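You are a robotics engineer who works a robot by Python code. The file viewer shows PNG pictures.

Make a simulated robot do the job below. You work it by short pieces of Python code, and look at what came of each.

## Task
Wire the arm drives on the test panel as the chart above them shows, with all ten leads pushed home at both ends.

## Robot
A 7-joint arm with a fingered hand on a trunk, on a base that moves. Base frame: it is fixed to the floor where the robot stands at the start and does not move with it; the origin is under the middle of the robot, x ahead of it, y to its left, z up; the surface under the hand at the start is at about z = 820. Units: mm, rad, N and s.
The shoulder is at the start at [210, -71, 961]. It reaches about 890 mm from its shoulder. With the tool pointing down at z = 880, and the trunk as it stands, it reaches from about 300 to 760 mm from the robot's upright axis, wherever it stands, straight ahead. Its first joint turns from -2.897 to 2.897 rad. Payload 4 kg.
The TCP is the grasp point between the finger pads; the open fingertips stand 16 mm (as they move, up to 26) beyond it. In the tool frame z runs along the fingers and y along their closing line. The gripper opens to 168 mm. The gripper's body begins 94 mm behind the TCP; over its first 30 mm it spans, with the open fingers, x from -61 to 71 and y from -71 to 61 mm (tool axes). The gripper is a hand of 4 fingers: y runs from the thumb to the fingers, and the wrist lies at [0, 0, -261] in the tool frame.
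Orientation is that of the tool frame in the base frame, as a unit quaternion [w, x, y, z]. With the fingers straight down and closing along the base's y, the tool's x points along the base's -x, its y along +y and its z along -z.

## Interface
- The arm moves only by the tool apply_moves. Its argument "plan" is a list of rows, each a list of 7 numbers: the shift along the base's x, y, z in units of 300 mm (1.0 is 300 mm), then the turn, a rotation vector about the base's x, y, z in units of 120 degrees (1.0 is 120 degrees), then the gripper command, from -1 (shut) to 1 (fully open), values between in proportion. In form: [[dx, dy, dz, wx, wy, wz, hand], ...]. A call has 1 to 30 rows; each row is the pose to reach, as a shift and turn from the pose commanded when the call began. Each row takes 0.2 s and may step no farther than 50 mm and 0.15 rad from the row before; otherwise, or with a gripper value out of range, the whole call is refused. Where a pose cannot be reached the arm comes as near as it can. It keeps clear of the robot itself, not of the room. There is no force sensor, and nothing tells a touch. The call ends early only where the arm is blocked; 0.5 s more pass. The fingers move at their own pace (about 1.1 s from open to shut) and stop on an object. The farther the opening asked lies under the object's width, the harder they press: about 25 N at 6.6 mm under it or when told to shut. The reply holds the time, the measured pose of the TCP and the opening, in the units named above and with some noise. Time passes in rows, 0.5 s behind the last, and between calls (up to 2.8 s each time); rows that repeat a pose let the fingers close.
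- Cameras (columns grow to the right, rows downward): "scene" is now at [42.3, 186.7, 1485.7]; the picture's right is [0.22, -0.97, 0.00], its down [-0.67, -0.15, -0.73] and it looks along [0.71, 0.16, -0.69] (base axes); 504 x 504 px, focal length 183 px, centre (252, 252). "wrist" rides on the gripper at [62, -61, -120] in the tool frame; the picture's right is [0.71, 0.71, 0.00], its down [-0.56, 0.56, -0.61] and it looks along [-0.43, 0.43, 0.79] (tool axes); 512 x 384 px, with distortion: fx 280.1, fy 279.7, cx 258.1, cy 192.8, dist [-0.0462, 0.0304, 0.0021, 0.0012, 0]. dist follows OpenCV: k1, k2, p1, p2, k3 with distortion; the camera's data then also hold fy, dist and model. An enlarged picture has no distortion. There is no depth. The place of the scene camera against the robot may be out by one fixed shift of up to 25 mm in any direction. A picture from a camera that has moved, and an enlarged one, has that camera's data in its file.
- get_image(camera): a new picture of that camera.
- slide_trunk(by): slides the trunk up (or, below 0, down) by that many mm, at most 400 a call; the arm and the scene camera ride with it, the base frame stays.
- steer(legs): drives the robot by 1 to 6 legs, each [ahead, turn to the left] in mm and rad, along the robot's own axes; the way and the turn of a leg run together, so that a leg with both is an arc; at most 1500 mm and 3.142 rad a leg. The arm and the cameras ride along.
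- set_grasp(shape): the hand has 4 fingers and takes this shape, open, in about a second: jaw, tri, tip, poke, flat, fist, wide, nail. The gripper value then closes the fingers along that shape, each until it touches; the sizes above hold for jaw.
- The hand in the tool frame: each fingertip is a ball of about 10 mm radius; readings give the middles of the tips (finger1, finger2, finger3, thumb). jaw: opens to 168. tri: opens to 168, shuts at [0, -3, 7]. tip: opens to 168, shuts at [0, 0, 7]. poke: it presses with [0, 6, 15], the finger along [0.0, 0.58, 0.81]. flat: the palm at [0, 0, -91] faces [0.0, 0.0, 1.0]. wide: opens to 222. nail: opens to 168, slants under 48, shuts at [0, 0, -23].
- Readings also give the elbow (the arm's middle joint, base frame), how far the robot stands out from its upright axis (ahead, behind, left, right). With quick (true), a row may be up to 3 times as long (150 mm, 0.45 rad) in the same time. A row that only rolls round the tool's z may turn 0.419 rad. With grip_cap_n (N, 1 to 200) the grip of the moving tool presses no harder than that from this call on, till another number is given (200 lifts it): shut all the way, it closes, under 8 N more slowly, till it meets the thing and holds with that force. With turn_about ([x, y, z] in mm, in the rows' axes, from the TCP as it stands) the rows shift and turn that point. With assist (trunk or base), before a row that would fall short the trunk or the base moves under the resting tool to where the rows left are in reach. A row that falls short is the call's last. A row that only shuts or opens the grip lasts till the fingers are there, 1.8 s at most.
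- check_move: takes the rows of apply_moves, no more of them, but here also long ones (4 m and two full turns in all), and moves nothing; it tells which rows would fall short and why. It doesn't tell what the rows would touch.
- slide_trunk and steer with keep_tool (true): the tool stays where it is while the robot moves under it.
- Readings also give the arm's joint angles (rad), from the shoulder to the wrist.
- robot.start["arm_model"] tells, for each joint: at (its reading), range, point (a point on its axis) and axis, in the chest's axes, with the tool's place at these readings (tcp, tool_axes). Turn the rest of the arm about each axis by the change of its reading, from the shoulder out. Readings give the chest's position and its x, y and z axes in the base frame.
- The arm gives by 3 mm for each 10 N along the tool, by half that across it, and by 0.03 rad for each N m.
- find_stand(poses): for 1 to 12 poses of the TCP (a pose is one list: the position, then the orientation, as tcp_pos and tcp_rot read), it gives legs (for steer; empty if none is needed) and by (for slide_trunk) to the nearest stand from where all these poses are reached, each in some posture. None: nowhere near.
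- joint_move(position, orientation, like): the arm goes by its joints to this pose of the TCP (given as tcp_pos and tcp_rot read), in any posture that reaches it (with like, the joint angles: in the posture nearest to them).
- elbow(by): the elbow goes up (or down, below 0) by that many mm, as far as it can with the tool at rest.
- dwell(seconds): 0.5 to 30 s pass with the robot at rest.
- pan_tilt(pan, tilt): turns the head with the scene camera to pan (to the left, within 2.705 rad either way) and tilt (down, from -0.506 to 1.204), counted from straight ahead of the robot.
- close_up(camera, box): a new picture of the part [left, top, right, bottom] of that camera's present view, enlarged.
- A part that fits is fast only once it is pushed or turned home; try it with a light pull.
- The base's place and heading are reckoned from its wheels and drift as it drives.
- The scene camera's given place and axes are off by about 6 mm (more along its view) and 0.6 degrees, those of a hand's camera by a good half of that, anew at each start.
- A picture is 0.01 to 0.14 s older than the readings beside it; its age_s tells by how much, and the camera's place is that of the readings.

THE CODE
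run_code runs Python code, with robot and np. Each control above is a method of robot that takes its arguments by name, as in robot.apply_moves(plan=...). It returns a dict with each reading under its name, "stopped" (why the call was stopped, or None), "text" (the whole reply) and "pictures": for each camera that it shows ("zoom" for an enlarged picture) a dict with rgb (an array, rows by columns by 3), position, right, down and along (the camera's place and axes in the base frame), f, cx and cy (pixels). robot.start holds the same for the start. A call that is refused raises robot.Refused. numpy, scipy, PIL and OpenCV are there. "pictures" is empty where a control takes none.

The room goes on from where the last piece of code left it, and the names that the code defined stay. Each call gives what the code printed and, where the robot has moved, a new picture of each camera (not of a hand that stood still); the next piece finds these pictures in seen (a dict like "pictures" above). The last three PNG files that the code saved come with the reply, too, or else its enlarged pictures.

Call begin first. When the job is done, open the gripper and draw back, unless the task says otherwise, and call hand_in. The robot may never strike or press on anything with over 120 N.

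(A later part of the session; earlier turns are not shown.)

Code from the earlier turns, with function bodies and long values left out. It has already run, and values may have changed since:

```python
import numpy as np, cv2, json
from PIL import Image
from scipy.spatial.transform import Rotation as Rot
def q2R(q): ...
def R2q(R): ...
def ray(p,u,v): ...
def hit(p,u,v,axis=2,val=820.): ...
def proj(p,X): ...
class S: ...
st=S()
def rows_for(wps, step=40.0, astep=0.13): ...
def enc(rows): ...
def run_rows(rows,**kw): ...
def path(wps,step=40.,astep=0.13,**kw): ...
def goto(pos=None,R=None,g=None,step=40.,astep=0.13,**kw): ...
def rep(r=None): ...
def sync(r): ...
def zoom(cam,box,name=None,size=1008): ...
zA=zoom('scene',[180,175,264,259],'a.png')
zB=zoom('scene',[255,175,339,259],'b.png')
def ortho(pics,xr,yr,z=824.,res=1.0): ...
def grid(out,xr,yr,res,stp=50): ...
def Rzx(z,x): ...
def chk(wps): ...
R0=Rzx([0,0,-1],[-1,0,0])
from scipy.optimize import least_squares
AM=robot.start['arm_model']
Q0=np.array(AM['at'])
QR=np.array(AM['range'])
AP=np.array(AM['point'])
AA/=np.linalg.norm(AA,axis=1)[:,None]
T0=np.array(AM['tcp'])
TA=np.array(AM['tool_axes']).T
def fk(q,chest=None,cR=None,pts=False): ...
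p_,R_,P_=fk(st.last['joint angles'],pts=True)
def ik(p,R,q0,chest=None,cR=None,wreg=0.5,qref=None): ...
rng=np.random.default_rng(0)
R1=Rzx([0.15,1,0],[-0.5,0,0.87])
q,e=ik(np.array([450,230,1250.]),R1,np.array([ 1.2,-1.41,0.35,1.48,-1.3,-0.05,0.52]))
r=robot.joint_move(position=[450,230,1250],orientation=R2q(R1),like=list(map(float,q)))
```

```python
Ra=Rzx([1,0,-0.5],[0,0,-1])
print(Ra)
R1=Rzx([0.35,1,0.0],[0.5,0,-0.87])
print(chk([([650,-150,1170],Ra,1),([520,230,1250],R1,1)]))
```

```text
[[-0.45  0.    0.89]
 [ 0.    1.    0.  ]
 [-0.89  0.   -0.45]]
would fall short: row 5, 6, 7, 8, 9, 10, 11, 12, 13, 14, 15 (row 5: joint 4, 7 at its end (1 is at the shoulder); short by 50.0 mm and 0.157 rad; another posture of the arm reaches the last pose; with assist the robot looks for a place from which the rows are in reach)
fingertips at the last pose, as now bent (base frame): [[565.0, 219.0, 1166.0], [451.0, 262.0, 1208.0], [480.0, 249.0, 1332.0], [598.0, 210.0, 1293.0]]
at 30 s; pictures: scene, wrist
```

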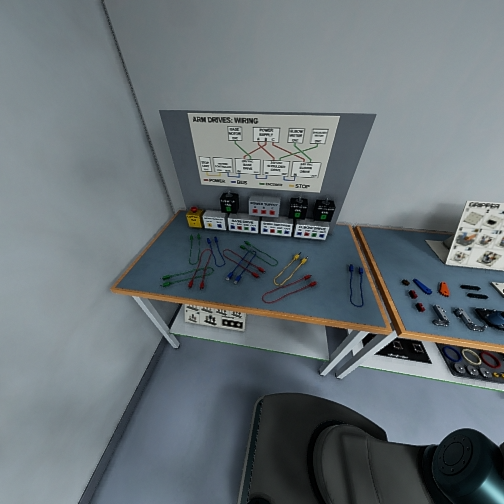

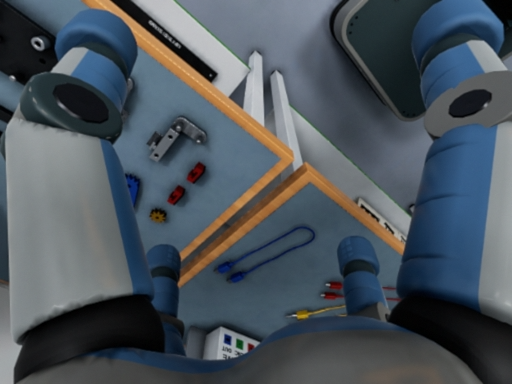

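```python
def jrows(qt,pt=None,Rt=None,g=None,step=40.,astep=0.12):
    q0=np.array(st.last['joint angles']); g=st.g if g is None else g
    N=200; fs=[fk(q0+(qt-q0)*i/N) for i in range(N+1)]
    d0=st.pos-fs[0][0]; d1=(pt-fs[-1][0]) if pt is not None else d0
    r0=Rot.from_matrix(st.R@fs[0][1].T).as_rotvec(); r1=Rot.from_matrix(Rt@fs[-1][1].T).as_rotvec() if Rt is not None else r0
    fs=[(p+d0+(d1-d0)*i/N,Rot.from_rotvec(r0+(r1-r0)*i/N).as_matrix()@R) for i,(p,R) in enumerate(fs)]
    rows=[]; last=fs[0]
    for i in range(1,N+1):
        nx=fs[min(i+1,N)]
        if i==N or np.linalg.norm(nx[0]-last[0])>step or Rot.from_matrix(nx[1]@last[1].T).magnitude()>astep:
            rows.append((fs[i][0],fs[i][1],g)); last=fs[i]
    return rows
def chkrows(rows):
    if len(rows)>30: rows=[rows[int(round(i))] for i in np.linspace(0,len(rows)-1,30)]
    return robot.check_move(plan=enc(rows))['text']
R1=Rzx([0.3,1,0],[-0.5,0,0.87]); pt=np.array([500,230,1250.])
q,e=ik(pt,R1,np.array([ 1.2,-1.41,0.35,1.48,-1.2,-0.05,0.52])); print(q,e)
rows=jrows(q,pt,R1); print(np.array([r[0] for r in rows])); print(chkrows(rows))
```

```text
[ 1.27 -1.5   0.22  1.65 -1.07 -0.15  0.8 ] 0.0009604809662052494
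[[ 415.81 -391.93 1072.96]
 [ 452.68 -377.4  1069.77]
 [ 486.31 -358.16 1068.51]
 [ 515.85 -335.73 1068.75]
 [ 543.61 -308.76 1070.35]
 [ 566.46 -280.84 1072.97]
 [ 586.77 -249.78 1076.74]
 [ 604.08 -215.97 1081.67]
 [ 618.02 -179.86 1087.8 ]
 [ 628.28 -141.98 1095.12]
 [ 634.13 -107.29 1102.64]
 [ 636.82  -72.05 1111.12]
 [ 636.54  -41.12 1119.31]
 [ 633.82  -10.4  1128.21]
 [ 628.72   19.82 1137.81]
 [ 621.33   49.28 1148.09]
 [ 613.26   73.71 1157.41]
 [ 603.69   97.22 1167.19]
 [ 592.72  119.67 1177.4 ]
 [ 580.49  140.93 1188.02]
 [ 567.14  160.88 1199.01]
 [ 552.8   179.41 1210.34]
 [ 537.64  196.44 1221.96]
 [ 524.5   209.44 1231.85]
 [ 510.99  221.32 1241.88]
 [ 500.    230.   1250.  ]]
every row is in reach
fingertips at the last pose, as now bent (base frame): [[459.0, 247.0, 1333.0], [577.0, 215.0, 1292.0], [546.0, 221.0, 1167.0], [427.0, 259.0, 1206.0]]
at 30 s; pictures: scene, wrist
```

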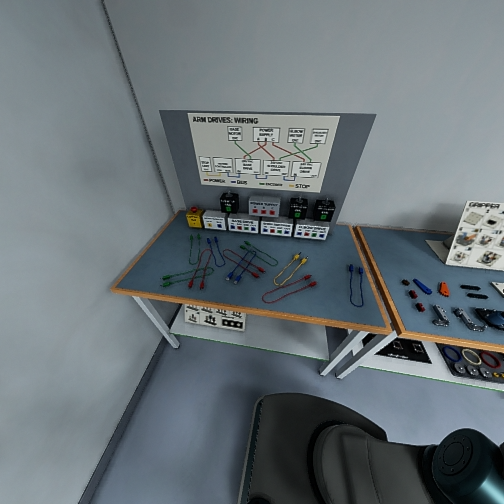

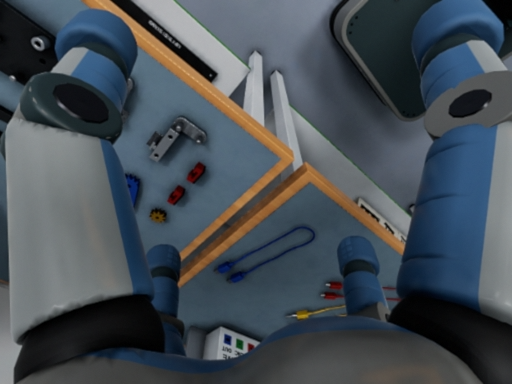

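```python
r=run_rows(rows); rep()
r=goto(None,None,-0.7); r=robot.dwell(seconds=1.5); print(r['opening'],r['fingertips'])
sc=robot.get_image(camera='scene')['pictures']['scene']
c=proj(sc,st.pos-st.R[:,2]*60); print(c)
zj=zoom('scene',[c[0]-45,c[1]-45,c[0]+45,c[1]+45],'a.png')
robot.set_grasp(shape='tip'); st.g=1; goto(None,None,-0.83); r=robot.dwell(seconds=1.5); print(r['opening'],r['fingertips'])
zt=zoom('scene',[c[0]-60,c[1]-60,c[0]+60,c[1]+60],'b.png')
robot.set_grasp(shape='nail'); st.g=1; goto(None,None,-0.83); r=robot.dwell(seconds=1.5); print(r['opening'],r['fingertips'])
zn=zoom('scene',[c[0]-60,c[1]-60,c[0]+60,c[1]+60],'c.png')
```

```text
t 35.3 tcp [500.5, 228.0, 1251.1] err [ 0.5 -2.   1.1] rerr(deg) [-0.07  0.29  0.05] open 168.0 q [1.307, -1.524, 0.239, 1.62, -1.08, -0.136, 0.817] elbow [197.6, -138.0, 1288.4]
24.0 [[22.1, -0.5, 6.8], [0.1, 21.9, 6.7], [-22.3, 0.0, 6.8], [0.0, -22.3, 7.5]]
[295.64 204.97]
13.0 [[123.3, 0.3, -13.0], [0.8, 16.6, 7.5], [-123.6, -0.3, -12.5], [0.1, -17.1, 6.8]]
14.3 [[123.3, 0.1, -11.9], [0.2, 17.2, -24.4], [-124.0, -0.4, -13.5], [0.0, -17.4, -22.9]]
at 50 s; pictures: scene, wrist, a.png, b.png, c.png
```

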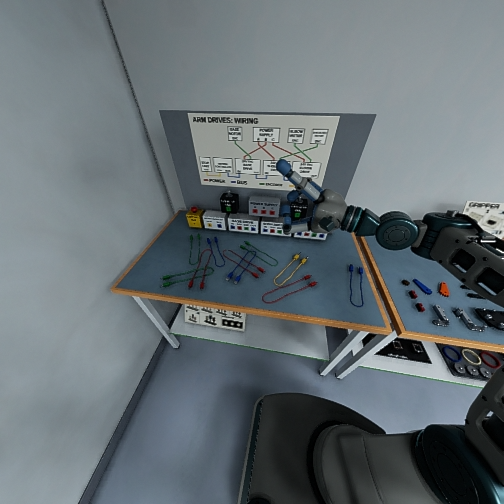

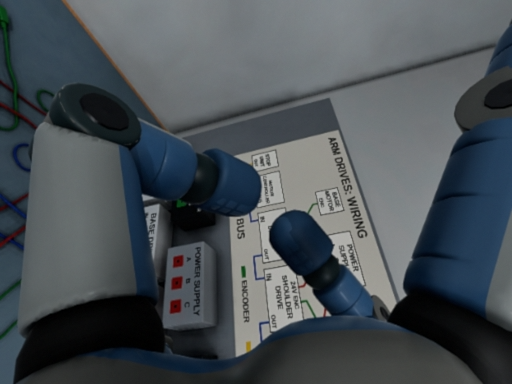

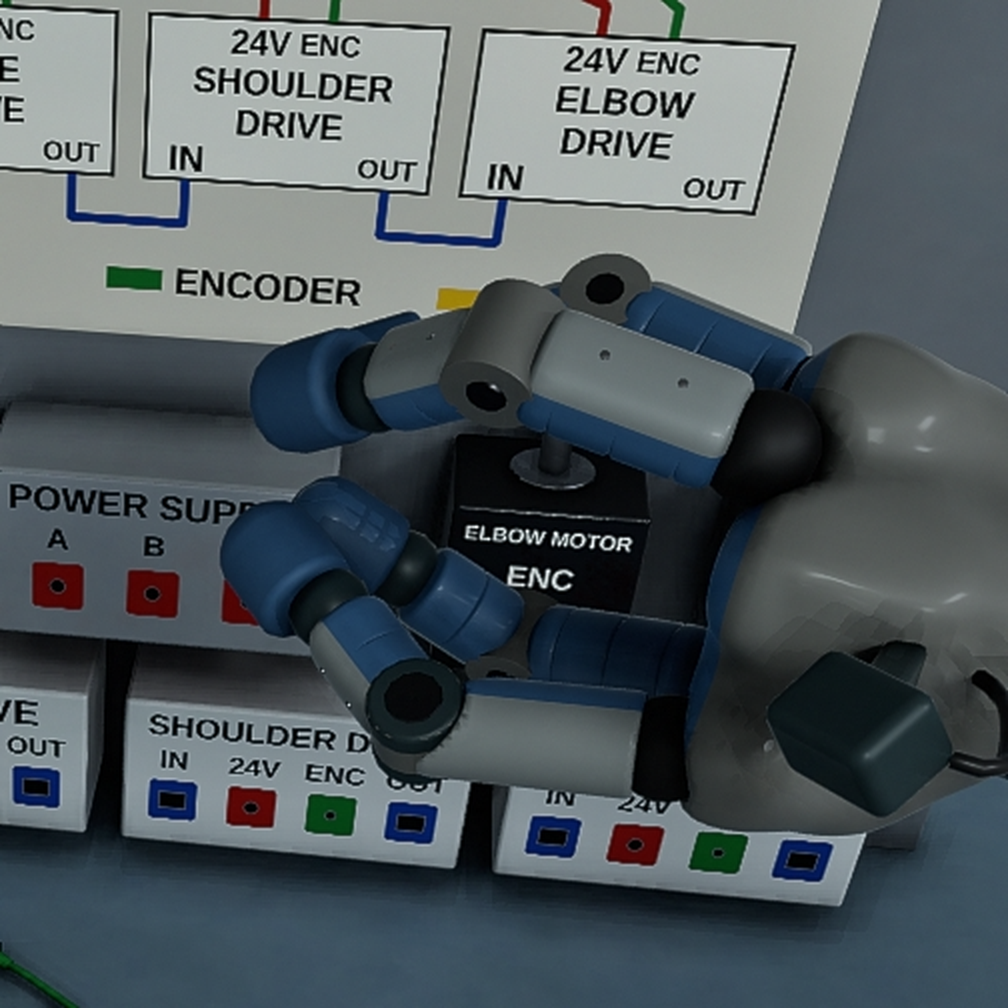

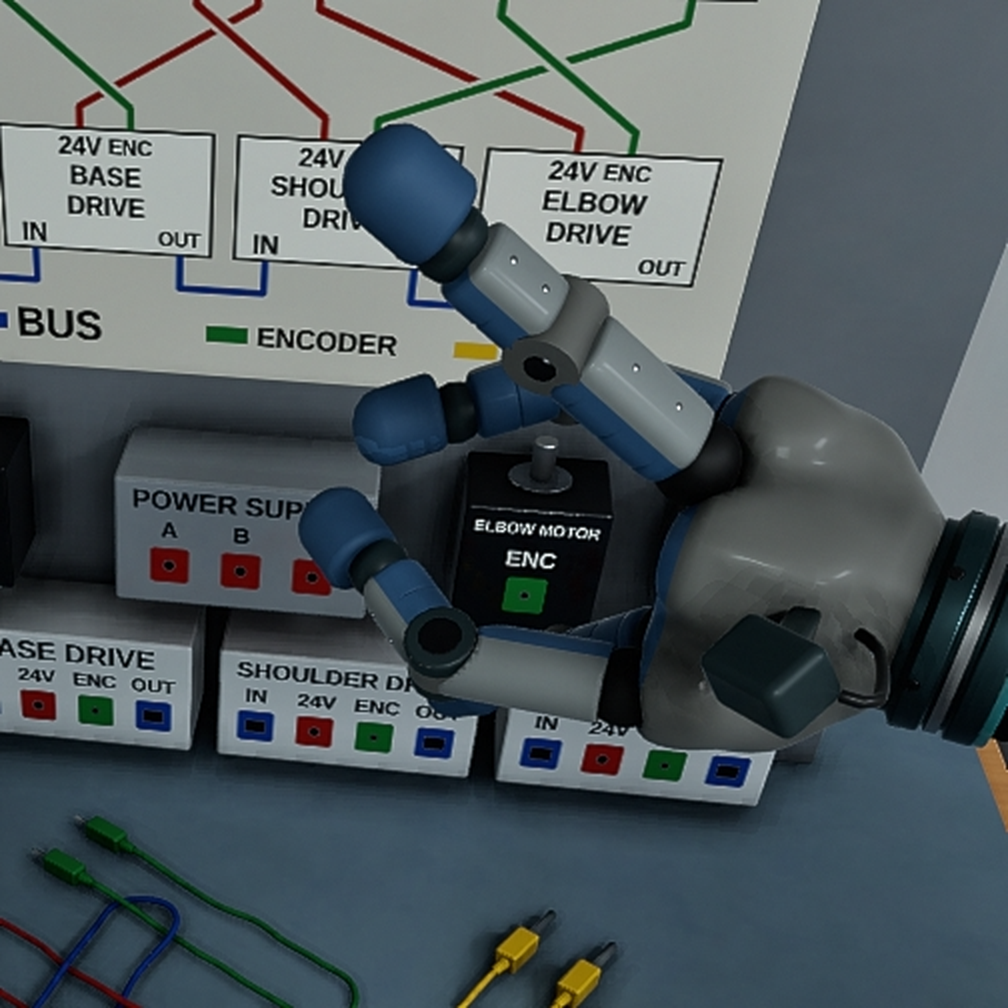

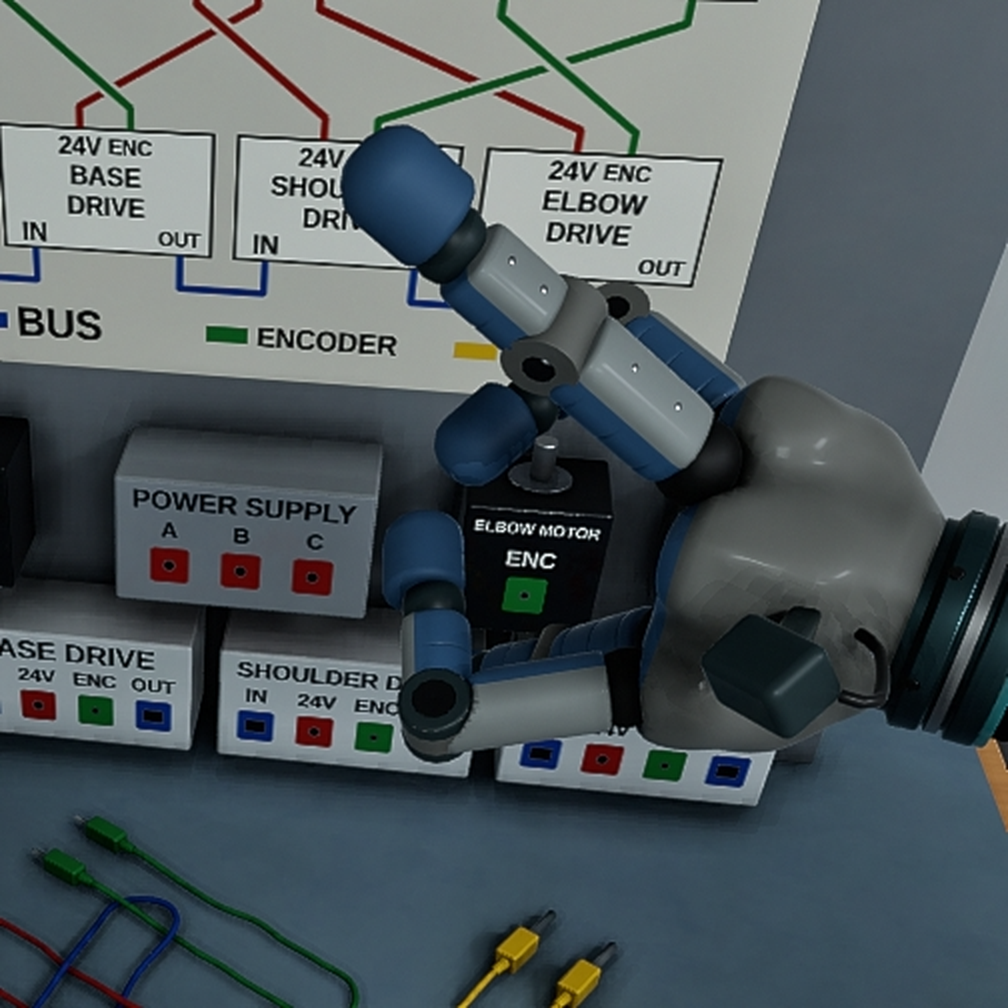

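```python
robot.set_grasp(shape='jaw'); st.g=1
sc=robot.get_image(camera='scene')['pictures']['scene']
los=sc['position']-st.pos; los/=np.linalg.norm(los); print(los)
zt_=st.R[:,2]-los*(st.R[:,2]@los)
R2=Rzx(zt_,los)
print(chk([(None,R2,-0.5)]))
goto(None,R2,-0.5); r=robot.dwell(seconds=1.5); rep(r); print(r['fingertips'])
sc=robot.get_image(camera='scene')['pictures']['scene']
c=proj(sc,st.pos-st.R[:,2]*30); print(c)
zj=zoom('scene',[c[0]-42,c[1]-42,c[0]+42,c[1]+42],'a.png')
def planeview(p,O,ex,ey,xr,yr,res):
    xs=np.arange(xr[0],xr[1],res); ys=np.arange(yr[0],yr[1],res)
    X,Y=np.meshgrid(xs,ys)
    P=np.array(O)+X.ravel()[:,None]*np.array(ex)+Y.ravel()[:,None]*np.array(ey)
    uv=proj(p,P).reshape(len(ys),len(xs),2).astype(np.float32)
    return cv2.remap(p['rgb'],uv[...,0],uv[...,1],cv2.INTER_CUBIC)
def pgrid(im,xr,yr,res,stp=10,col=(255,255,0)):
    im=im.copy()
    for x in np.arange(np.ceil(xr[0]/stp)*stp,xr[1],stp):
        c=int(round((x-xr[0])/res)); cv2.putText(im,'%g'%x,(c-10,12),0,0.4,col,1)
        for y in np.arange(np.ceil(yr[0]/stp)*stp,yr[1],stp):
            cv2.circle(im,(c,int(round((y-yr[0])/res))),1,col,-1)
    for y in np.arange(np.ceil(yr[0]/stp)*stp,yr[1],stp):
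        cv2.putText(im,'%g'%y,(2,int(round((y-yr[0])/res))+4),0,0.4,col,1)
    return im
Rm=q2R(r['tcp_rot'])
im=planeview(zj,r['tcp_pos'],-Rm[:,2],-Rm[:,1],(-50,130),(-90,90),0.17)
Image.fromarray(pgrid(im,(-50,130),(-90,90),0.17)).save('b.png')
```

```text
[-0.89 -0.08  0.46]
every row is in reach
fingertips at the last pose, as now bent (base frame): [[416.0, 226.0, 1294.0], [543.0, 222.0, 1330.0], [585.0, 243.0, 1207.0], [458.0, 249.0, 1171.0]]
t 54.8 tcp [500.5, 228.7, 1249.0] err [ 0.5 -1.3 -1. ] rerr(deg) [-0.14 -0.04 -0.16] open 42.0 q [1.354, -1.496, 0.712, 0.998, -1.461, -0.178, 0.339] elbow [294.1, -129.6, 1202.3]
[[30.3, 0.1, 5.9], [0.3, 30.2, 6.7], [-31.9, -0.4, 7.2], [-0.1, -29.4, 6.9]]
[285.86 197.37]
at 55 s; pictures: scene, wrist, a.png, b.png
```

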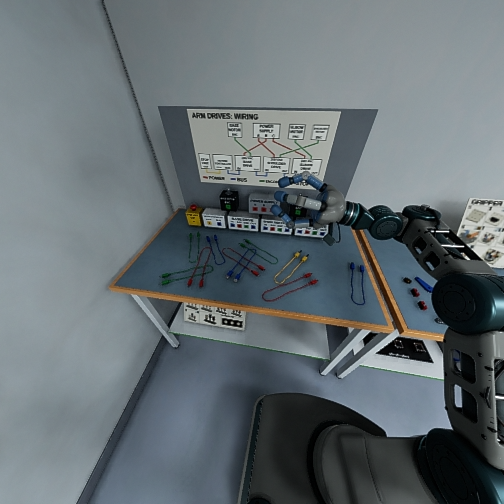

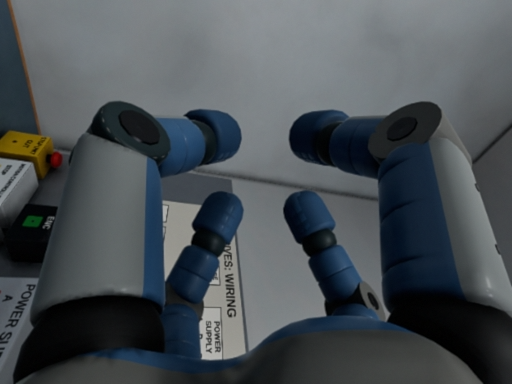

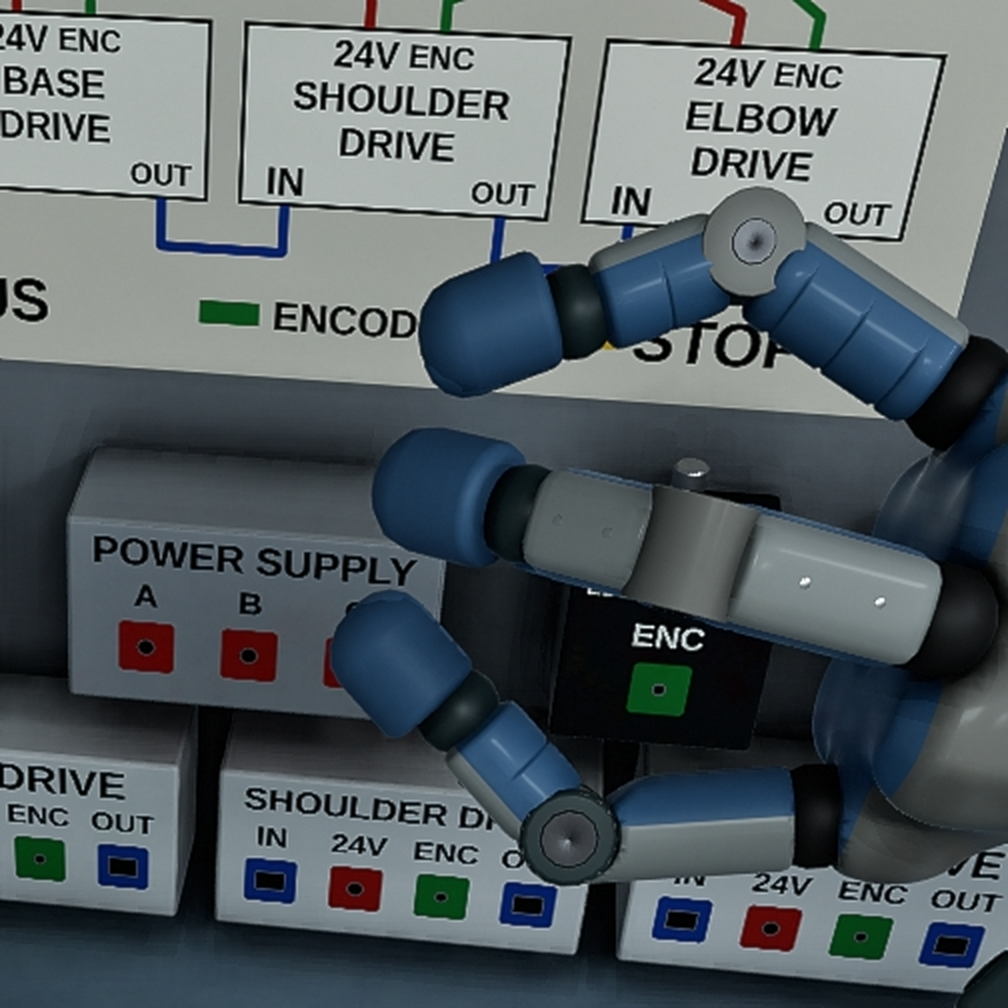

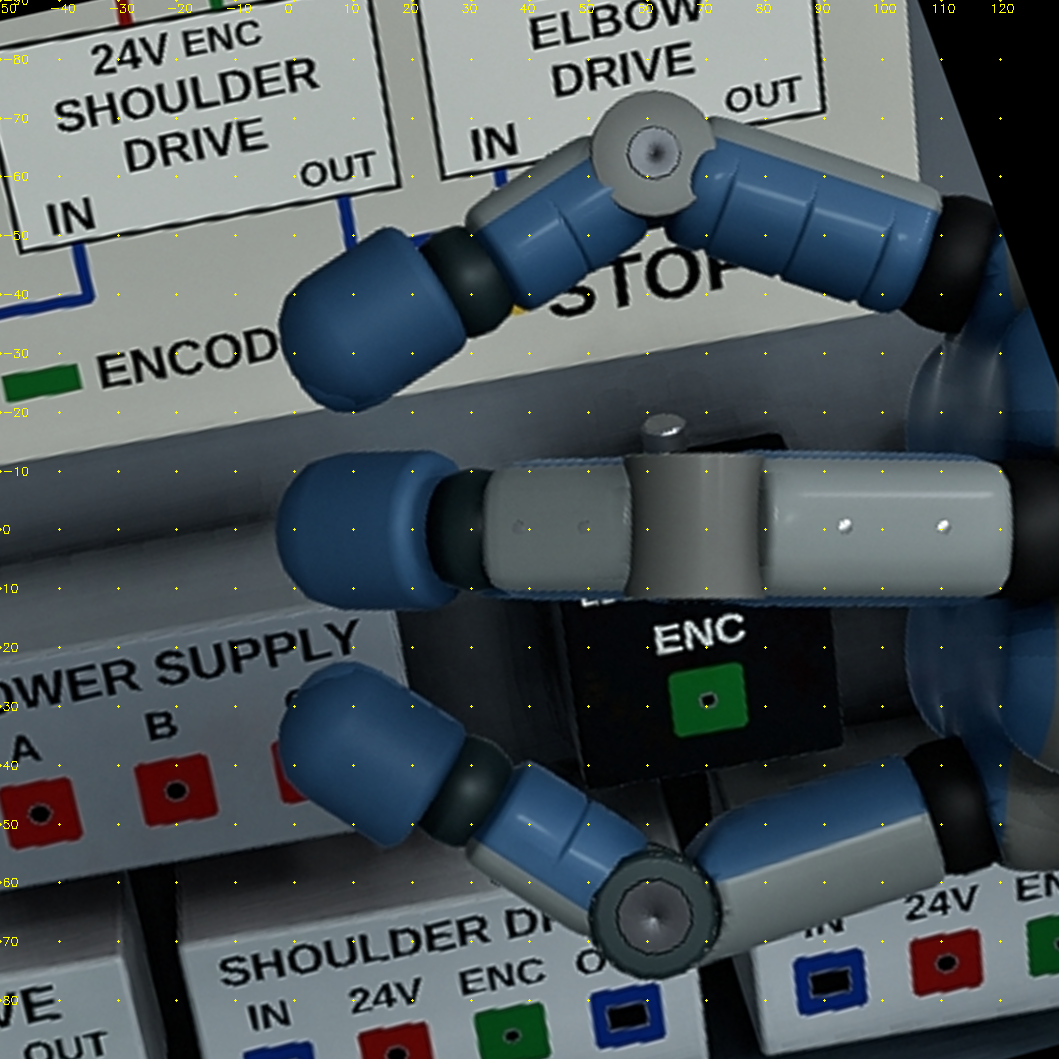

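```python
for shp in ['poke','flat','fist','wide']:
    r=robot.set_grasp(shape=shp); r=robot.dwell(seconds=1); print(shp,r['opening'],r['fingertips']); st.g=1
    if shp=='poke': zoom('scene',[c[0]-50,c[1]-50,c[0]+50,c[1]+50],'a.png',700)
    for g in [0,-1]:
        goto(None,None,g); r=robot.dwell(seconds=1); print('  ',g,r['opening'],r['fingertips'])
r=robot.set_grasp(shape='jaw'); st.g=1; st.last=r
def Rg(a,psi,roll=0.):
    a=np.radians(a); psi=np.radians(psi)
    z=np.array([np.sin(a)*np.cos(psi),np.sin(a)*np.sin(psi),-np.cos(a)])
    f=np.array([np.cos(a)*np.cos(psi),np.cos(a)*np.sin(psi),np.sin(a)])
    s=np.cross(z,f)   # to the right
    x=(f+s)/np.sqrt(2); y=np.cross(z,x)
    R=np.stack([x,y,z],1)
    return R@Rot.from_rotvec([0,0,np.radians(roll)]).as_matrix()
R=Rg(90,3.5); print(R@np.array([62,-61,-120]))
for tgt,R in (([720,250,1020],Rg(90,3.5)),([870,250,880],Rg(55,3.5)),([870,50,880],Rg(55,3.5)),([860,450,880],Rg(55,3.5)),([860,550,880],Rg(55,3.5))):
    q,e=ik(np.array(tgt,float),R,np.array([0.4,-0.7,0.3,1.6,0,0.3,2.36])); print(tgt,q,round(e,2),fk(q,pts=True)[2][[1,3,5]].ravel())
print(r['text'])
```

```text
poke 0.0 [[20.8, 0.0, -25.9], [-0.2, 21.4, -25.3], [-21.2, 0.5, -26.0], [-0.5, 0.2, 5.8]]
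   0 0.0 [[20.8, 0.0, -25.9], [-0.2, 21.4, -25.3], [-21.2, 0.5, -26.0], [-0.5, 0.2, 5.8]]
   -1 0.0 [[20.8, 0.0, -25.9], [-0.2, 21.4, -25.3], [-21.2, 0.5, -26.0], [-0.5, 0.2, 5.8]]
flat 0.2 [[26.1, 0.1, 17.5], [-0.1, 36.1, 17.7], [-24.5, -0.1, 17.4], [0.1, 24.5, -4.8]]
   0 0.2 [[26.1, 0.1, 17.5], [-0.1, 36.1, 17.7], [-24.5, -0.1, 17.4], [0.1, 24.5, -4.8]]
   -1 0.2 [[26.1, 0.1, 17.5], [-0.1, 36.1, 17.7], [-24.5, -0.1, 17.4], [0.1, 24.5, -4.8]]
fist 0.2 [[5.6, -0.4, 3.1], [-0.1, 16.1, 9.4], [-6.7, 0.7, 3.3], [0.0, 10.5, -7.8]]
   0 0.2 [[5.6, -0.4, 3.1], [-0.1, 16.1, 9.4], [-6.7, 0.7, 3.3], [0.0, 10.5, -7.8]]
   -1 0.2 [[5.6, -0.4, 3.1], [-0.1, 16.1, 9.4], [-6.7, 0.7, 3.3], [0.0, 10.5, -7.8]]
wide 220.9 [[121.4, -0.3, -10.3], [0.2, 122.5, -12.5], [-121.0, -0.6, -11.2], [0.0, -121.6, -11.3]]
   0 111.5 [[65.3, 0.2, 6.1], [0.2, 64.4, 7.2], [-65.3, 0.2, 6.9], [-0.5, -64.0, 6.9]]
   -1 0.2 [[11.4, -0.2, 8.0], [0.1, 8.6, 6.9], [-10.5, 0.2, 7.4], [0.7, -7.7, 6.8]]
[-119.73   -8.03   86.97]
[720, 250, 1020] [-1.    0.56  0.51  2.13  0.69 -0.95  2.95] 0.01 [ 149.78  140.58  947.72  294.02  208.71 1238.79  459.69  234.07 1020.  ]
[870, 250, 880] [ 0.   -0.56  0.95  1.18  0.41  0.1   2.62] 0.0 [ 225.79    1.01  947.71  424.56  125.89 1149.88  656.75  236.96 1029.58]
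[870, 50, 880] [ 0.37 -0.6   0.79  1.49  0.14 -0.09  2.47] 0.0 [ 214.79  -58.34  947.7   420.08   -8.99 1187.19  656.75   36.96 1029.58]
[860, 450, 880] [-0.67 -0.01  1.43  0.3   0.52  0.45  2.48] 15.31 [ 189.53  104.66  947.72  395.27  271.22 1029.54  635.24  417.85 1022.92]
[860, 550, 880] [-0.74 -0.01  1.46  0.28  0.44  0.35  2.55] 61.45 [ 182.65  112.72  947.72  377.55  291.71 1019.94  606.2   458.59 1007.07]
time: 95.4
tcp_pos: [500.7, 227.1, 1248.7]
tcp_rot: [-0.183, 0.152, 0.63, 0.74]
opening: 167.7
shape: jaw
fingertips: [[83.1, -0.1, 11.5], [0.4, 82.8, 10.9], [-84.0, 0.1, 10.7], [0.0, -84.6, 10.4]]
joint angles: [1.354, -1.496, 0.712, 0.998, -1.461, -0.178, 0.339]
elbow: [294.1, -129.6, 1202.3]
trunk travel left (down, up): [-511.0, 79.0]
robot x, y, heading: [-1.7, 3.3, 0.002]
stands out: [588.0, 255.0, 267.0, 267.0]
chest position: [-0.2, 1.2, 1027.4]
chest axes: [[1.0, 0.0, 0.0], [0.0, 1.0, 0.0], [0.0, 0.0, 1.0]]
head pan, tilt: [0.225, 0.757]
at 95 s; pictures: scene, wrist, a.png
```

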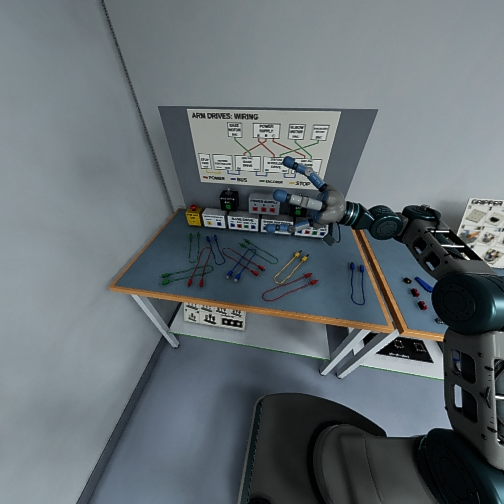

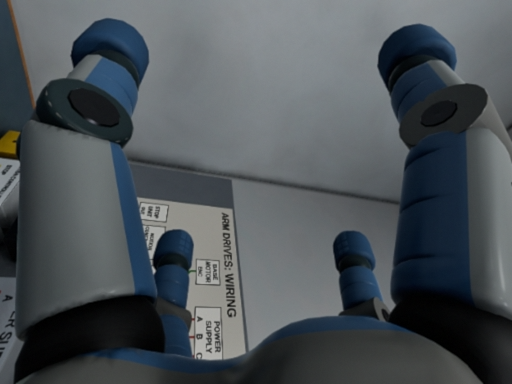

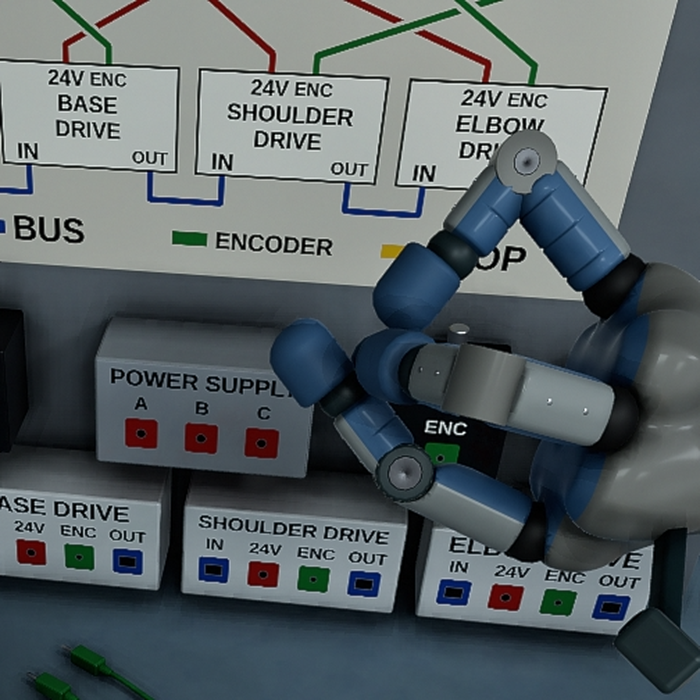

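```python
QPREF=np.array([0.2,-0.6,0.6,1.6,0.2,0.0,2.4])
def jgoto(p,R,g=None,seed=None,run=True,minz=None,verbose=False,**kw):
    p=np.array(p,float)
    seed=np.array(st.last['joint angles']) if seed is None else np.array(seed,float)
    q,e=ik(p,R,seed)
    rows=jrows(q,p,R,g)
    P=np.array([r[0] for r in rows])
    t=chkrows(rows)
    if verbose or not t.startswith('every') or e>1: print('ik',q,e,'bbox',P.min(0),P.max(0)); print(t.split('fingertips')[0])
    if not t.startswith('every') or not run: return None
    if minz is not None and P[:,2].min()<minz: print('too low',P.min(0)); return None
    return run_rows(rows,**kw)
r=jgoto([740,200,1030],Rg(80,3.5),seed=QPREF,run=False,verbose=True)
```

```text
ik [-0.21 -0.48  0.29  2.22  0.76 -0.57  2.95] 0.007268989965376096 bbox [ 522.19  200.   1017.64] [ 783.17  284.02 1245.77]
every row is in reach
at 95 s; pictures: scene, wrist
```

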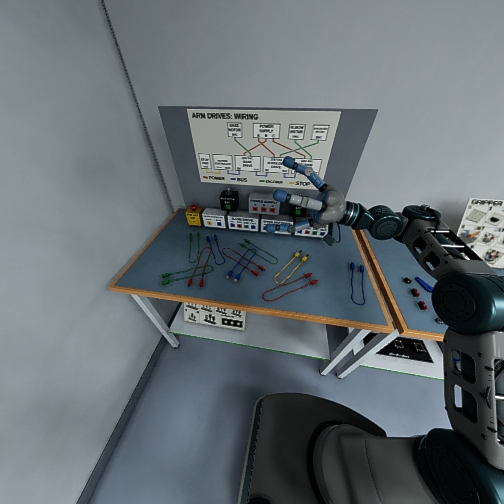

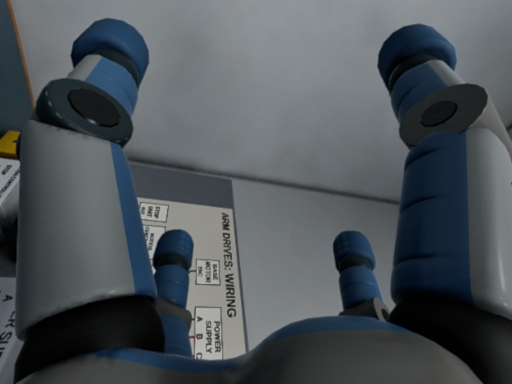

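```python
goto(None,None,-0.3)
r=jgoto([730,130,1010],Rg(75,10),g=-0.3,seed=QPREF,verbose=True)
r=goto(None,None,1); rep()
```

```text
ik [ 0.25 -0.81  0.21  2.28  0.45 -0.58  2.72] 0.0029434460880954807 bbox [ 521.03  130.   1010.  ] [ 749.52  260.45 1246.44]
every row is in reach

t 103.7 tcp [731.4, 129.5, 1008.9] err [ 1.4 -0.5 -1.1] rerr(deg) [ 0.07 -0.23  0.03] open 167.6 q [1.07, -1.752, 0.574, 1.663, 0.518, -0.328, 2.681] elbow [274.9, -37.9, 1218.1]
at 104 s; pictures: scene, wrist
```

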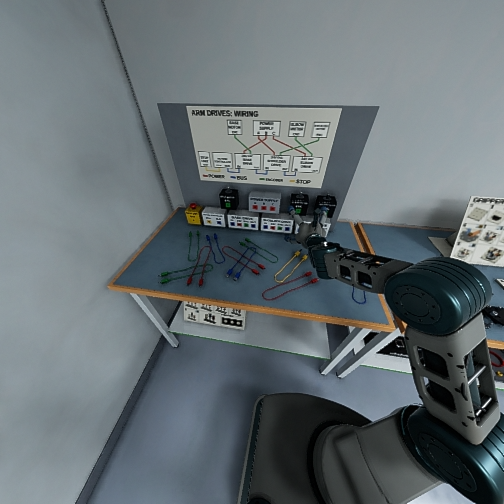

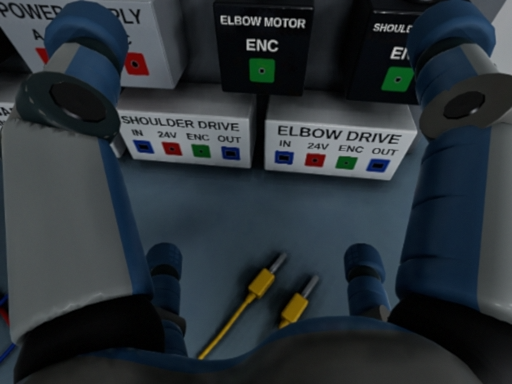

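```python
z1=zoom('wrist',[270,120,400,200],'a.png')
z2=zoom('wrist',[240,245,330,325],'b.png',700)
z3=zoom('wrist',[220,40,305,104],'c.png',700)
print({k:(v if k!='rgb' else v.shape) for k,v in z1.items()})
r=robot.close_up(camera='wrist',box=[270,120,400,200]); print(r['text']); print(r.keys())
r=robot.get_image(camera='wrist'); print(r['text']); print(r.keys())
np.set_printoptions(precision=4); print(r['pictures']['wrist']['right'],r['pictures']['wrist']['position']); np.set_printoptions(precision=2)
```

```text
{'position': array([ 640.4,  112.8, 1123.7]), 'right': array([ 0.17, -0.98, -0.  ]), 'down': array([-0.78, -0.14, -0.61]), 'along': array([ 0.6 ,  0.11, -0.79]), 'f': 1090.0, 'cx': -46.3, 'cy': 321.8, 'age_s': 0.025, 'rgb': (384, 512, 3), 'scale': 1.96875}
3.89 times; it has an f, cx and cy of its own
dict_keys(['stopped', 'text', '3.89 times; it has an f, cx and cy of its own', 'pictures'])
taken
dict_keys(['stopped', 'text', 'taken', 'pictures'])
[ 0.1734 -0.9848 -0.0011] [ 640.4  112.8 1123.7]
at 104 s; pictures: a.png, b.png, c.png
```

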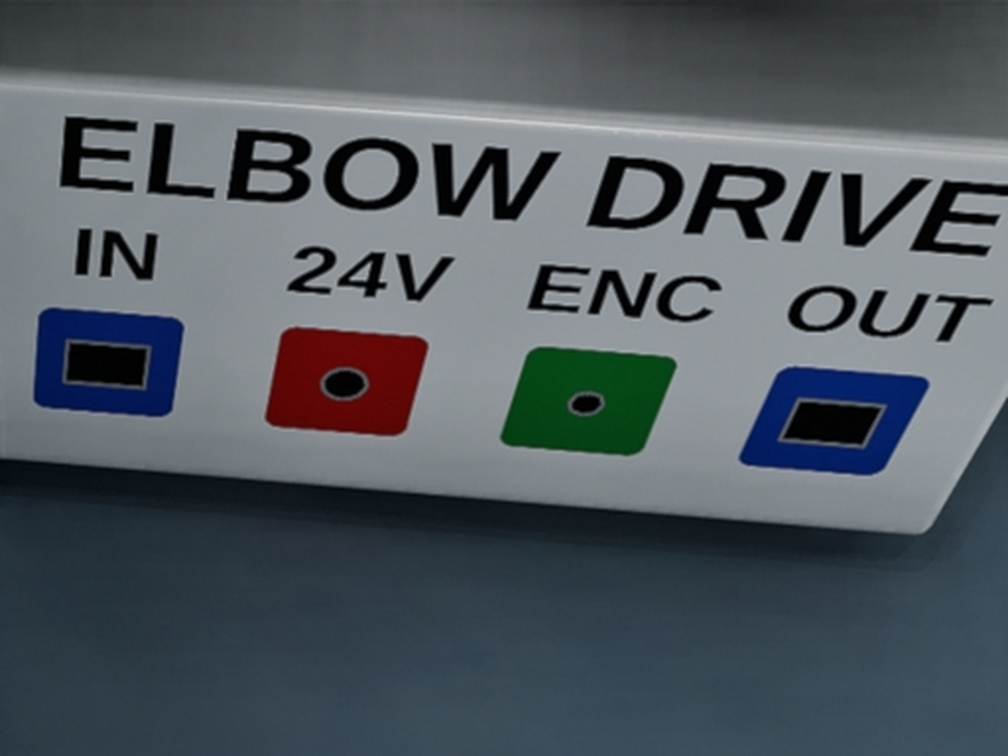

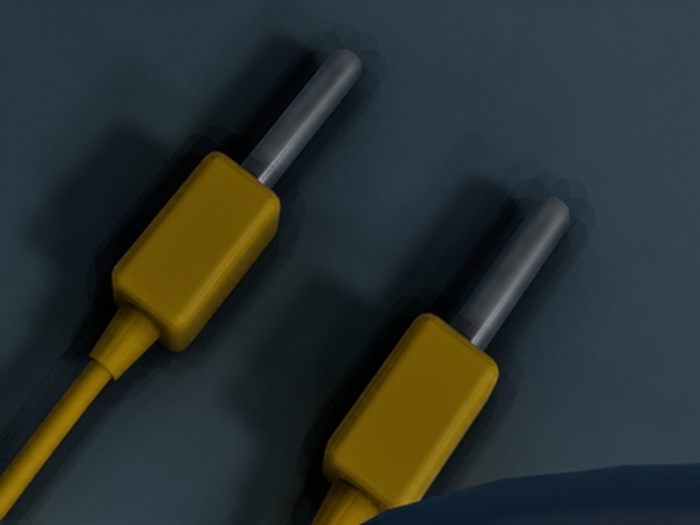

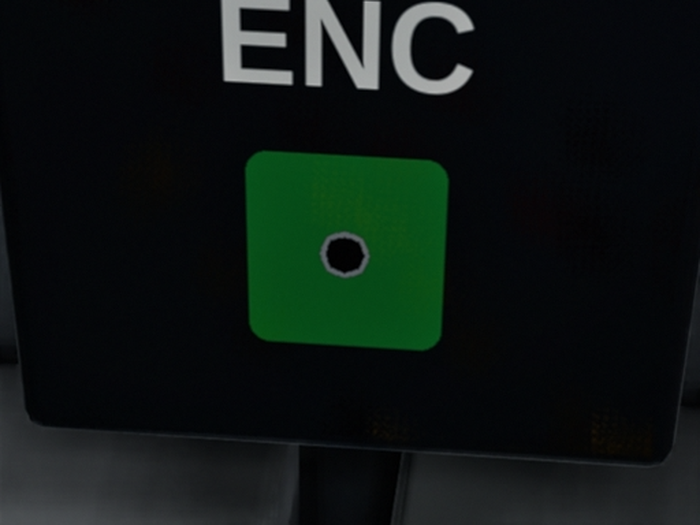

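```python
def tri(rays):
    A=np.zeros((3,3)); b=np.zeros(3)
    for o,d in rays:
        M=np.eye(3)-np.outer(d,d); A+=M; b+=M@o
    X=np.linalg.solve(A,b); return X,[round(float(np.linalg.norm(np.cross(X-o,d))),2) for o,d in rays]
def sray(p,u,v): s=p.get('scale',1); return ray(p,(u+0.5)/s-0.5,(v+0.5)/s-0.5)
for a,b in [((106,365),(533,703)),((344,383),(621,712)),((585,404),(710,720)),((832,424),(800,729))]:
    print(tri([sray(z1,*a),sray(zB,*b)]))
print(tri([sray(z3,344,254),sray(zB,510,477)]))
for i in range(6):
    r=robot.dwell(seconds=0.5); print(r['tcp_pos'],r['tcp_rot'],r['joint angles'], robot.get_image(camera='wrist')['pictures']['wrist']['position'])
```

```text
(array([888.67, 118.37, 867.22]), [7.32, 7.32])
(array([917.63,  76.  , 844.39]), [7.24, 7.24])
(array([946.64,  28.57, 821.85]), [5.78, 5.78])
(array([957.83, -18.54, 814.66]), [3.6, 3.6])
(array([ 833.36,  144.73, 1013.87]), [1.99, 1.99])
[731.4, 129.4, 1008.9] [-0.282, 0.755, -0.238, 0.541] [1.07, -1.752, 0.574, 1.663, 0.518, -0.328, 2.681] [ 640.4  112.7 1123.7]
[731.4, 129.4, 1008.9] [-0.282, 0.755, -0.238, 0.541] [1.07, -1.752, 0.574, 1.663, 0.518, -0.328, 2.681] [ 640.4  112.7 1123.7]
[731.4, 129.4, 1008.9] [-0.282, 0.755, -0.238, 0.541] [1.07, -1.752, 0.574, 1.663, 0.518, -0.328, 2.681] [ 640.4  112.7 1123.7]
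[731.4, 129.4, 1008.9] [-0.282, 0.755, -0.238, 0.541] [1.07, -1.752, 0.574, 1.663, 0.518, -0.328, 2.681] [ 640.4  112.7 1123.7]
[731.4, 129.4, 1008.9] [-0.282, 0.755, -0.238, 0.541] [1.07, -1.752, 0.574, 1.663, 0.518, -0.328, 2.681] [ 640.4  112.7 1123.7]
[731.4, 129.4, 1008.9] [-0.282, 0.755, -0.238, 0.541] [1.07, -1.752, 0.574, 1.663, 0.518, -0.328, 2.681] [ 640.4  112.7 1123.6]
at 107 s; pictures: scene, wrist
```

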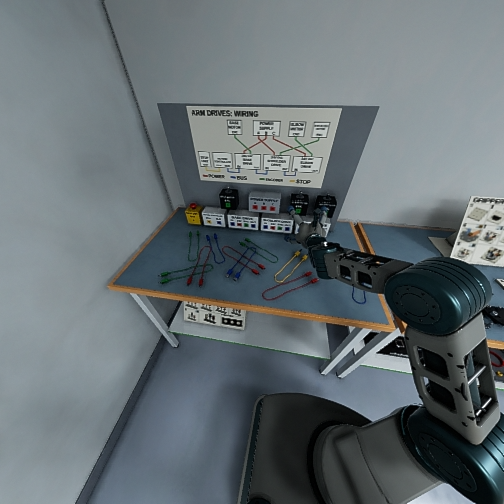

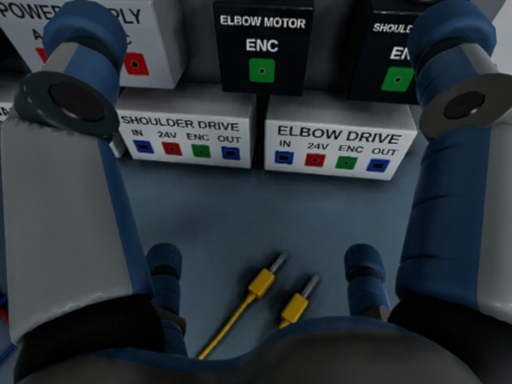

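```python
w1=seen['wrist']
r=goto([740,230,1000],Rg(80,12)); rep()
w2=r['pictures']['wrist']
Image.fromarray(np.hstack([w1['rgb'],w2['rgb']])).resize((2048,768),Image.LANCZOS).save('a.png')
```

```text
t 107.8 tcp [739.8, 229.5, 1000.5] err [-0.2 -0.5  0.5] rerr(deg) [-0.13  0.17  0.07] open 167.6 q [0.86, -1.724, 0.75, 1.491, 0.695, -0.354, 2.77] elbow [302.6, 29.9, 1184.9]
Traceback (most recent call last):
  File "code20", line 4, in <module>
    w2=r['pictures']['wrist']
       ~~~~~~~~~~~~~^^^^^^^^^
KeyError: 'wrist'
at 108 s; pictures: scene, wrist
```

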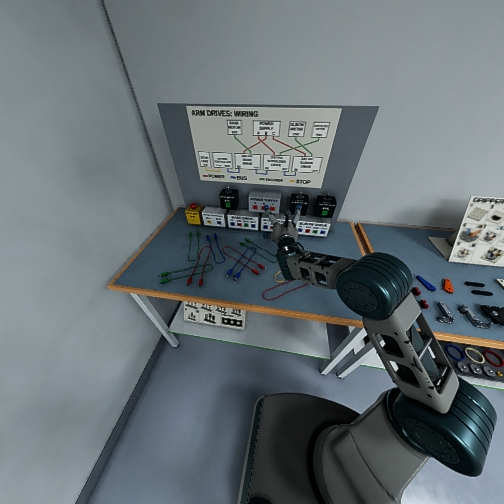

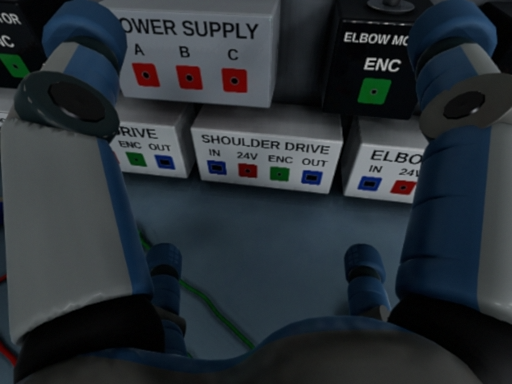

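```python
w2=seen['wrist']
def pic(cam): return robot.get_image(camera=cam)['pictures'][cam]
for nm,a,b in [('EM',(262,71),(374,91)),('C',(136,64),(234,80)),('S_IN',(143,146),(217,167)),('S_24',(172,149),(248,171)),('S_ENC',(201,151),(279,174)),('S_OUT',(231,153),(312,177)),('E_IN',(284,157),(370,183)),('E_24',(314,160),(403,188))]:
    print(nm,tri([ray(w1,*a),ray(w2,*b)]))
```

```text
EM (array([896.8 , 154.18, 980.38]), [0.02, 0.02])
C (array([894.9 , 286.82, 977.77]), [0.1, 0.1])
S_IN (array([886.69, 314.32, 864.08]), [0.59, 0.59])
S_24 (array([889.8 , 274.48, 861.88]), [0.54, 0.54])
S_ENC (array([894.16, 235.38, 860.31]), [0.52, 0.52])
S_OUT (array([895.63, 194.26, 862.02]), [0.47, 0.47])
E_IN (array([898.53, 124.41, 863.68]), [0.54, 0.54])
E_24 (array([898.64,  85.88, 864.19]), [1.09, 1.09])
at 108 s; pictures: none, as the robot has not moved
```

```python
scenepx={'STOP_OUT':(zA,173,581),'MC_STOP':(zA,357,599),'MC_BUS':(zA,475,610),'B_IN':(zA,634,626),'B_24':(zA,715,634),'B_ENC':(zA,796,642),'B_OUT':(zA,879,650),'BM':(zA,582,407),'A':(zA,902,434),
 'B':(zB,103,443),'C':(zB,206,451),'EM':(zB,510,477),'SM':(zB,823,503),'S_IN':(zB,124,664),'S_24':(zB,208,672),'S_ENC':(zB,294,680),'S_OUT':(zB,380,688),'E_IN':(zB,533,703),'E_24':(zB,621,712),'E_ENC':(zB,710,720),'E_OUT':(zB,800,729)}
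def planehit(o,d,n,c): return o+d*((c-n@o)/(n@d))
psi0=np.radians(3.3); n0=np.array([np.cos(psi0),np.sin(psi0),0]); c0=n0@np.array([895,200,0])
G={k:planehit(*sray(*v),n0,c0) for k,v in scenepx.items()}
for k in G: print(k,G[k])
```

```text
STOP_OUT [864.27 733.01 850.21]
MC_STOP [869.84 636.37 850.64]
MC_BUS [873.35 575.45 851.25]
B_IN [878.   494.79 851.34]
B_24 [880.34 454.26 851.48]
B_ENC [882.66 414.1  851.61]
B_OUT [885.01 373.33 851.87]
BM [877.11 510.2  970.64]
A [885.57 363.56 971.45]
B [888.17 318.38 971.46]
C [890.8  272.87 972.06]
EM [898.37 141.56 972.61]
SM [905.9   11.01 973.53]
S_IN [889.06 303.05 852.29]
S_24 [891.37 262.88 852.6 ]
S_ENC [893.72 222.16 853.02]
S_OUT [896.05 181.85 853.44]
E_IN [900.13 111.03 853.74]
E_24 [902.45  70.81 853.69]
E_ENC [904.76  30.65 854.27]
E_OUT [907.09  -9.67 854.34]
at 108 s; pictures: none, as the robot has not moved
```

```python
from scipy import ndimage as ndi
SOCK={k:v+np.array([-0.7,12.5,9.]) for k,v in G.items()}
def scol(k):
    if k in('STOP_OUT','MC_STOP'): return 'y'
    if k in('A','B','C') or k.endswith('24'): return 'r'
    if k in('BM','EM','SM') or k.endswith('ENC'): return 'g'
    return 'b'
def chroma(im,c):
    im=im.astype(np.float32); R_,G_,B_=im[...,0],im[...,1],im[...,2]
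    if c=='r': return R_-np.maximum(G_,B_)
    if c=='g': return G_-np.maximum(R_,B_)
    if c=='b': return B_-np.maximum(R_,G_)
    return np.minimum(R_,G_)-B_
PN=dict(n=n0.copy())
def pax():
    n=PN['n']; l=np.cross([0,0,1],n); l/=np.linalg.norm(l); u=np.cross(n,l); return n,l,u
def zoom_at(cam,full,X,half,minpx=None):
    c=proj(full,X); dist=(np.array(X)-full['position'])@full['along']
    h,w=full['rgb'].shape[:2]
    hp=max(half*full['f']/dist, h/12.)
    hw=hp*w/h
    if dist<=0 or not(0<=c[0]<w and 0<=c[1]<h): return None
    cx=np.clip(c[0],hw,w-hw); cy=np.clip(c[1],hp,h-hp)
    return zoom(cam,[round(cx-hw),round(cy-hp),round(cx+hw),round(cy+hp)])
def find_hole(p,X,col,half=20,res=0.1,tol=10):
    n,l,u=pax()
    im=planeview(p,X,-l,-u,(-half,half),(-half,half),res)
    s=cv2.GaussianBlur(chroma(im,col),(0,0),1.5)
    top=np.percentile(s,92)
    if top<15: return None,im
    m=s>top*0.5
    holes=ndi.binary_fill_holes(m)&~m
    lab,N=ndi.label(holes); best=None
    lim={'g':(12,45),'r':(30,80),'y':(35,100),'b':(90,190)}[col]
    for i in range(1,N+1):
        mm=lab==i; A=mm.sum()*res*res
        if not lim[0]<A<lim[1]: continue
        yy,xx=np.nonzero(mm); c=np.array([xx.mean(),yy.mean()])*res-half
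        if np.linalg.norm(c)<tol and (best is None or np.linalg.norm(c)<np.linalg.norm(best[0])): best=(c,A,(np.ptp(xx)+1)*res,(np.ptp(yy)+1)*res)
    if best is None: return None,im
    Xh=X-l*best[0][0]-u*best[0][1]
    cv2.drawMarker(im,(int(round((best[0][0]+half)/res)),int(round((best[0][1]+half)/res))),(255,255,0),0,20,1)
    return dict(X=Xh,uv=proj(p,Xh),A=best[1],w=best[2],h=best[3]),im
def camrec(p): return {k:(np.array(v,float) if k in('position','right','down','along') else v) for k,v in p.items() if k!='rgb'}
OBS=[]; POSES=[]
def observe(cam,names=None,show=None):
    full=pic(cam); ims=[]; out={}
    pid=len(POSES); POSES.append(dict(cam=cam,full=camrec(full),rd={k:v for k,v in st.last.items() if k not in('pictures','text')},cmd=(st.pos.copy(),st.R.copy())))
    for k in (names or SOCK):
        p=zoom_at(cam,full,SOCK[k],20)
        if p is None: continue
        h,im=find_hole(p,SOCK[k],scol(k))
        im=cv2.resize(im,(160,160),interpolation=cv2.INTER_AREA); cv2.putText(im,k,(2,12),0,0.4,(255,255,0),1); ims.append(im)
        if h is not None: OBS.append(dict(pid=pid,k=k,uv=h['uv'],cam=camrec(p))); out[k]=h
    if show and ims:
        while len(ims)%7: ims.append(np.zeros_like(ims[0]))
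        Image.fromarray(np.vstack([np.hstack(ims[i:i+7]) for i in range(0,len(ims),7)])).save(show)
    return out
o=observe('wrist',show='a.png')
for k,h in o.items(): print(k,h['X'],round(h['A'],1),round(h['w'],1),round(h['h'],1))
o=observe('scene',show='b.png')
```

```text
B_ENC [881.94 426.94 860.29] 30.2 6.4 6.2
B_OUT [884.28 386.36 860.37] 155.5 14.6 10.8
BM [876.38 523.22 979.7 ] 30.0 6.4 6.1
A [884.87 376.05 979.51] 51.0 8.3 8.0
B [887.5  330.51 979.48] 51.1 8.3 8.1
C [890.12 285.03 979.42] 50.8 8.2 8.1
EM [897.67 154.01 979.27] 29.3 6.2 6.0
S_IN [888.35 315.65 860.34] 156.1 14.5 10.8
S_24 [890.68 275.28 860.41] 51.9 8.3 8.1
S_ENC [893.01 234.96 860.41] 29.8 6.3 6.1
S_OUT [895.33 194.7  860.54] 153.8 14.5 10.7
E_IN [899.39 124.29 860.54] 153.8 14.5 10.7
E_24 [901.7   84.21 860.59] 50.8 8.2 8.1
at 108 s; pictures: a.png, b.png
```

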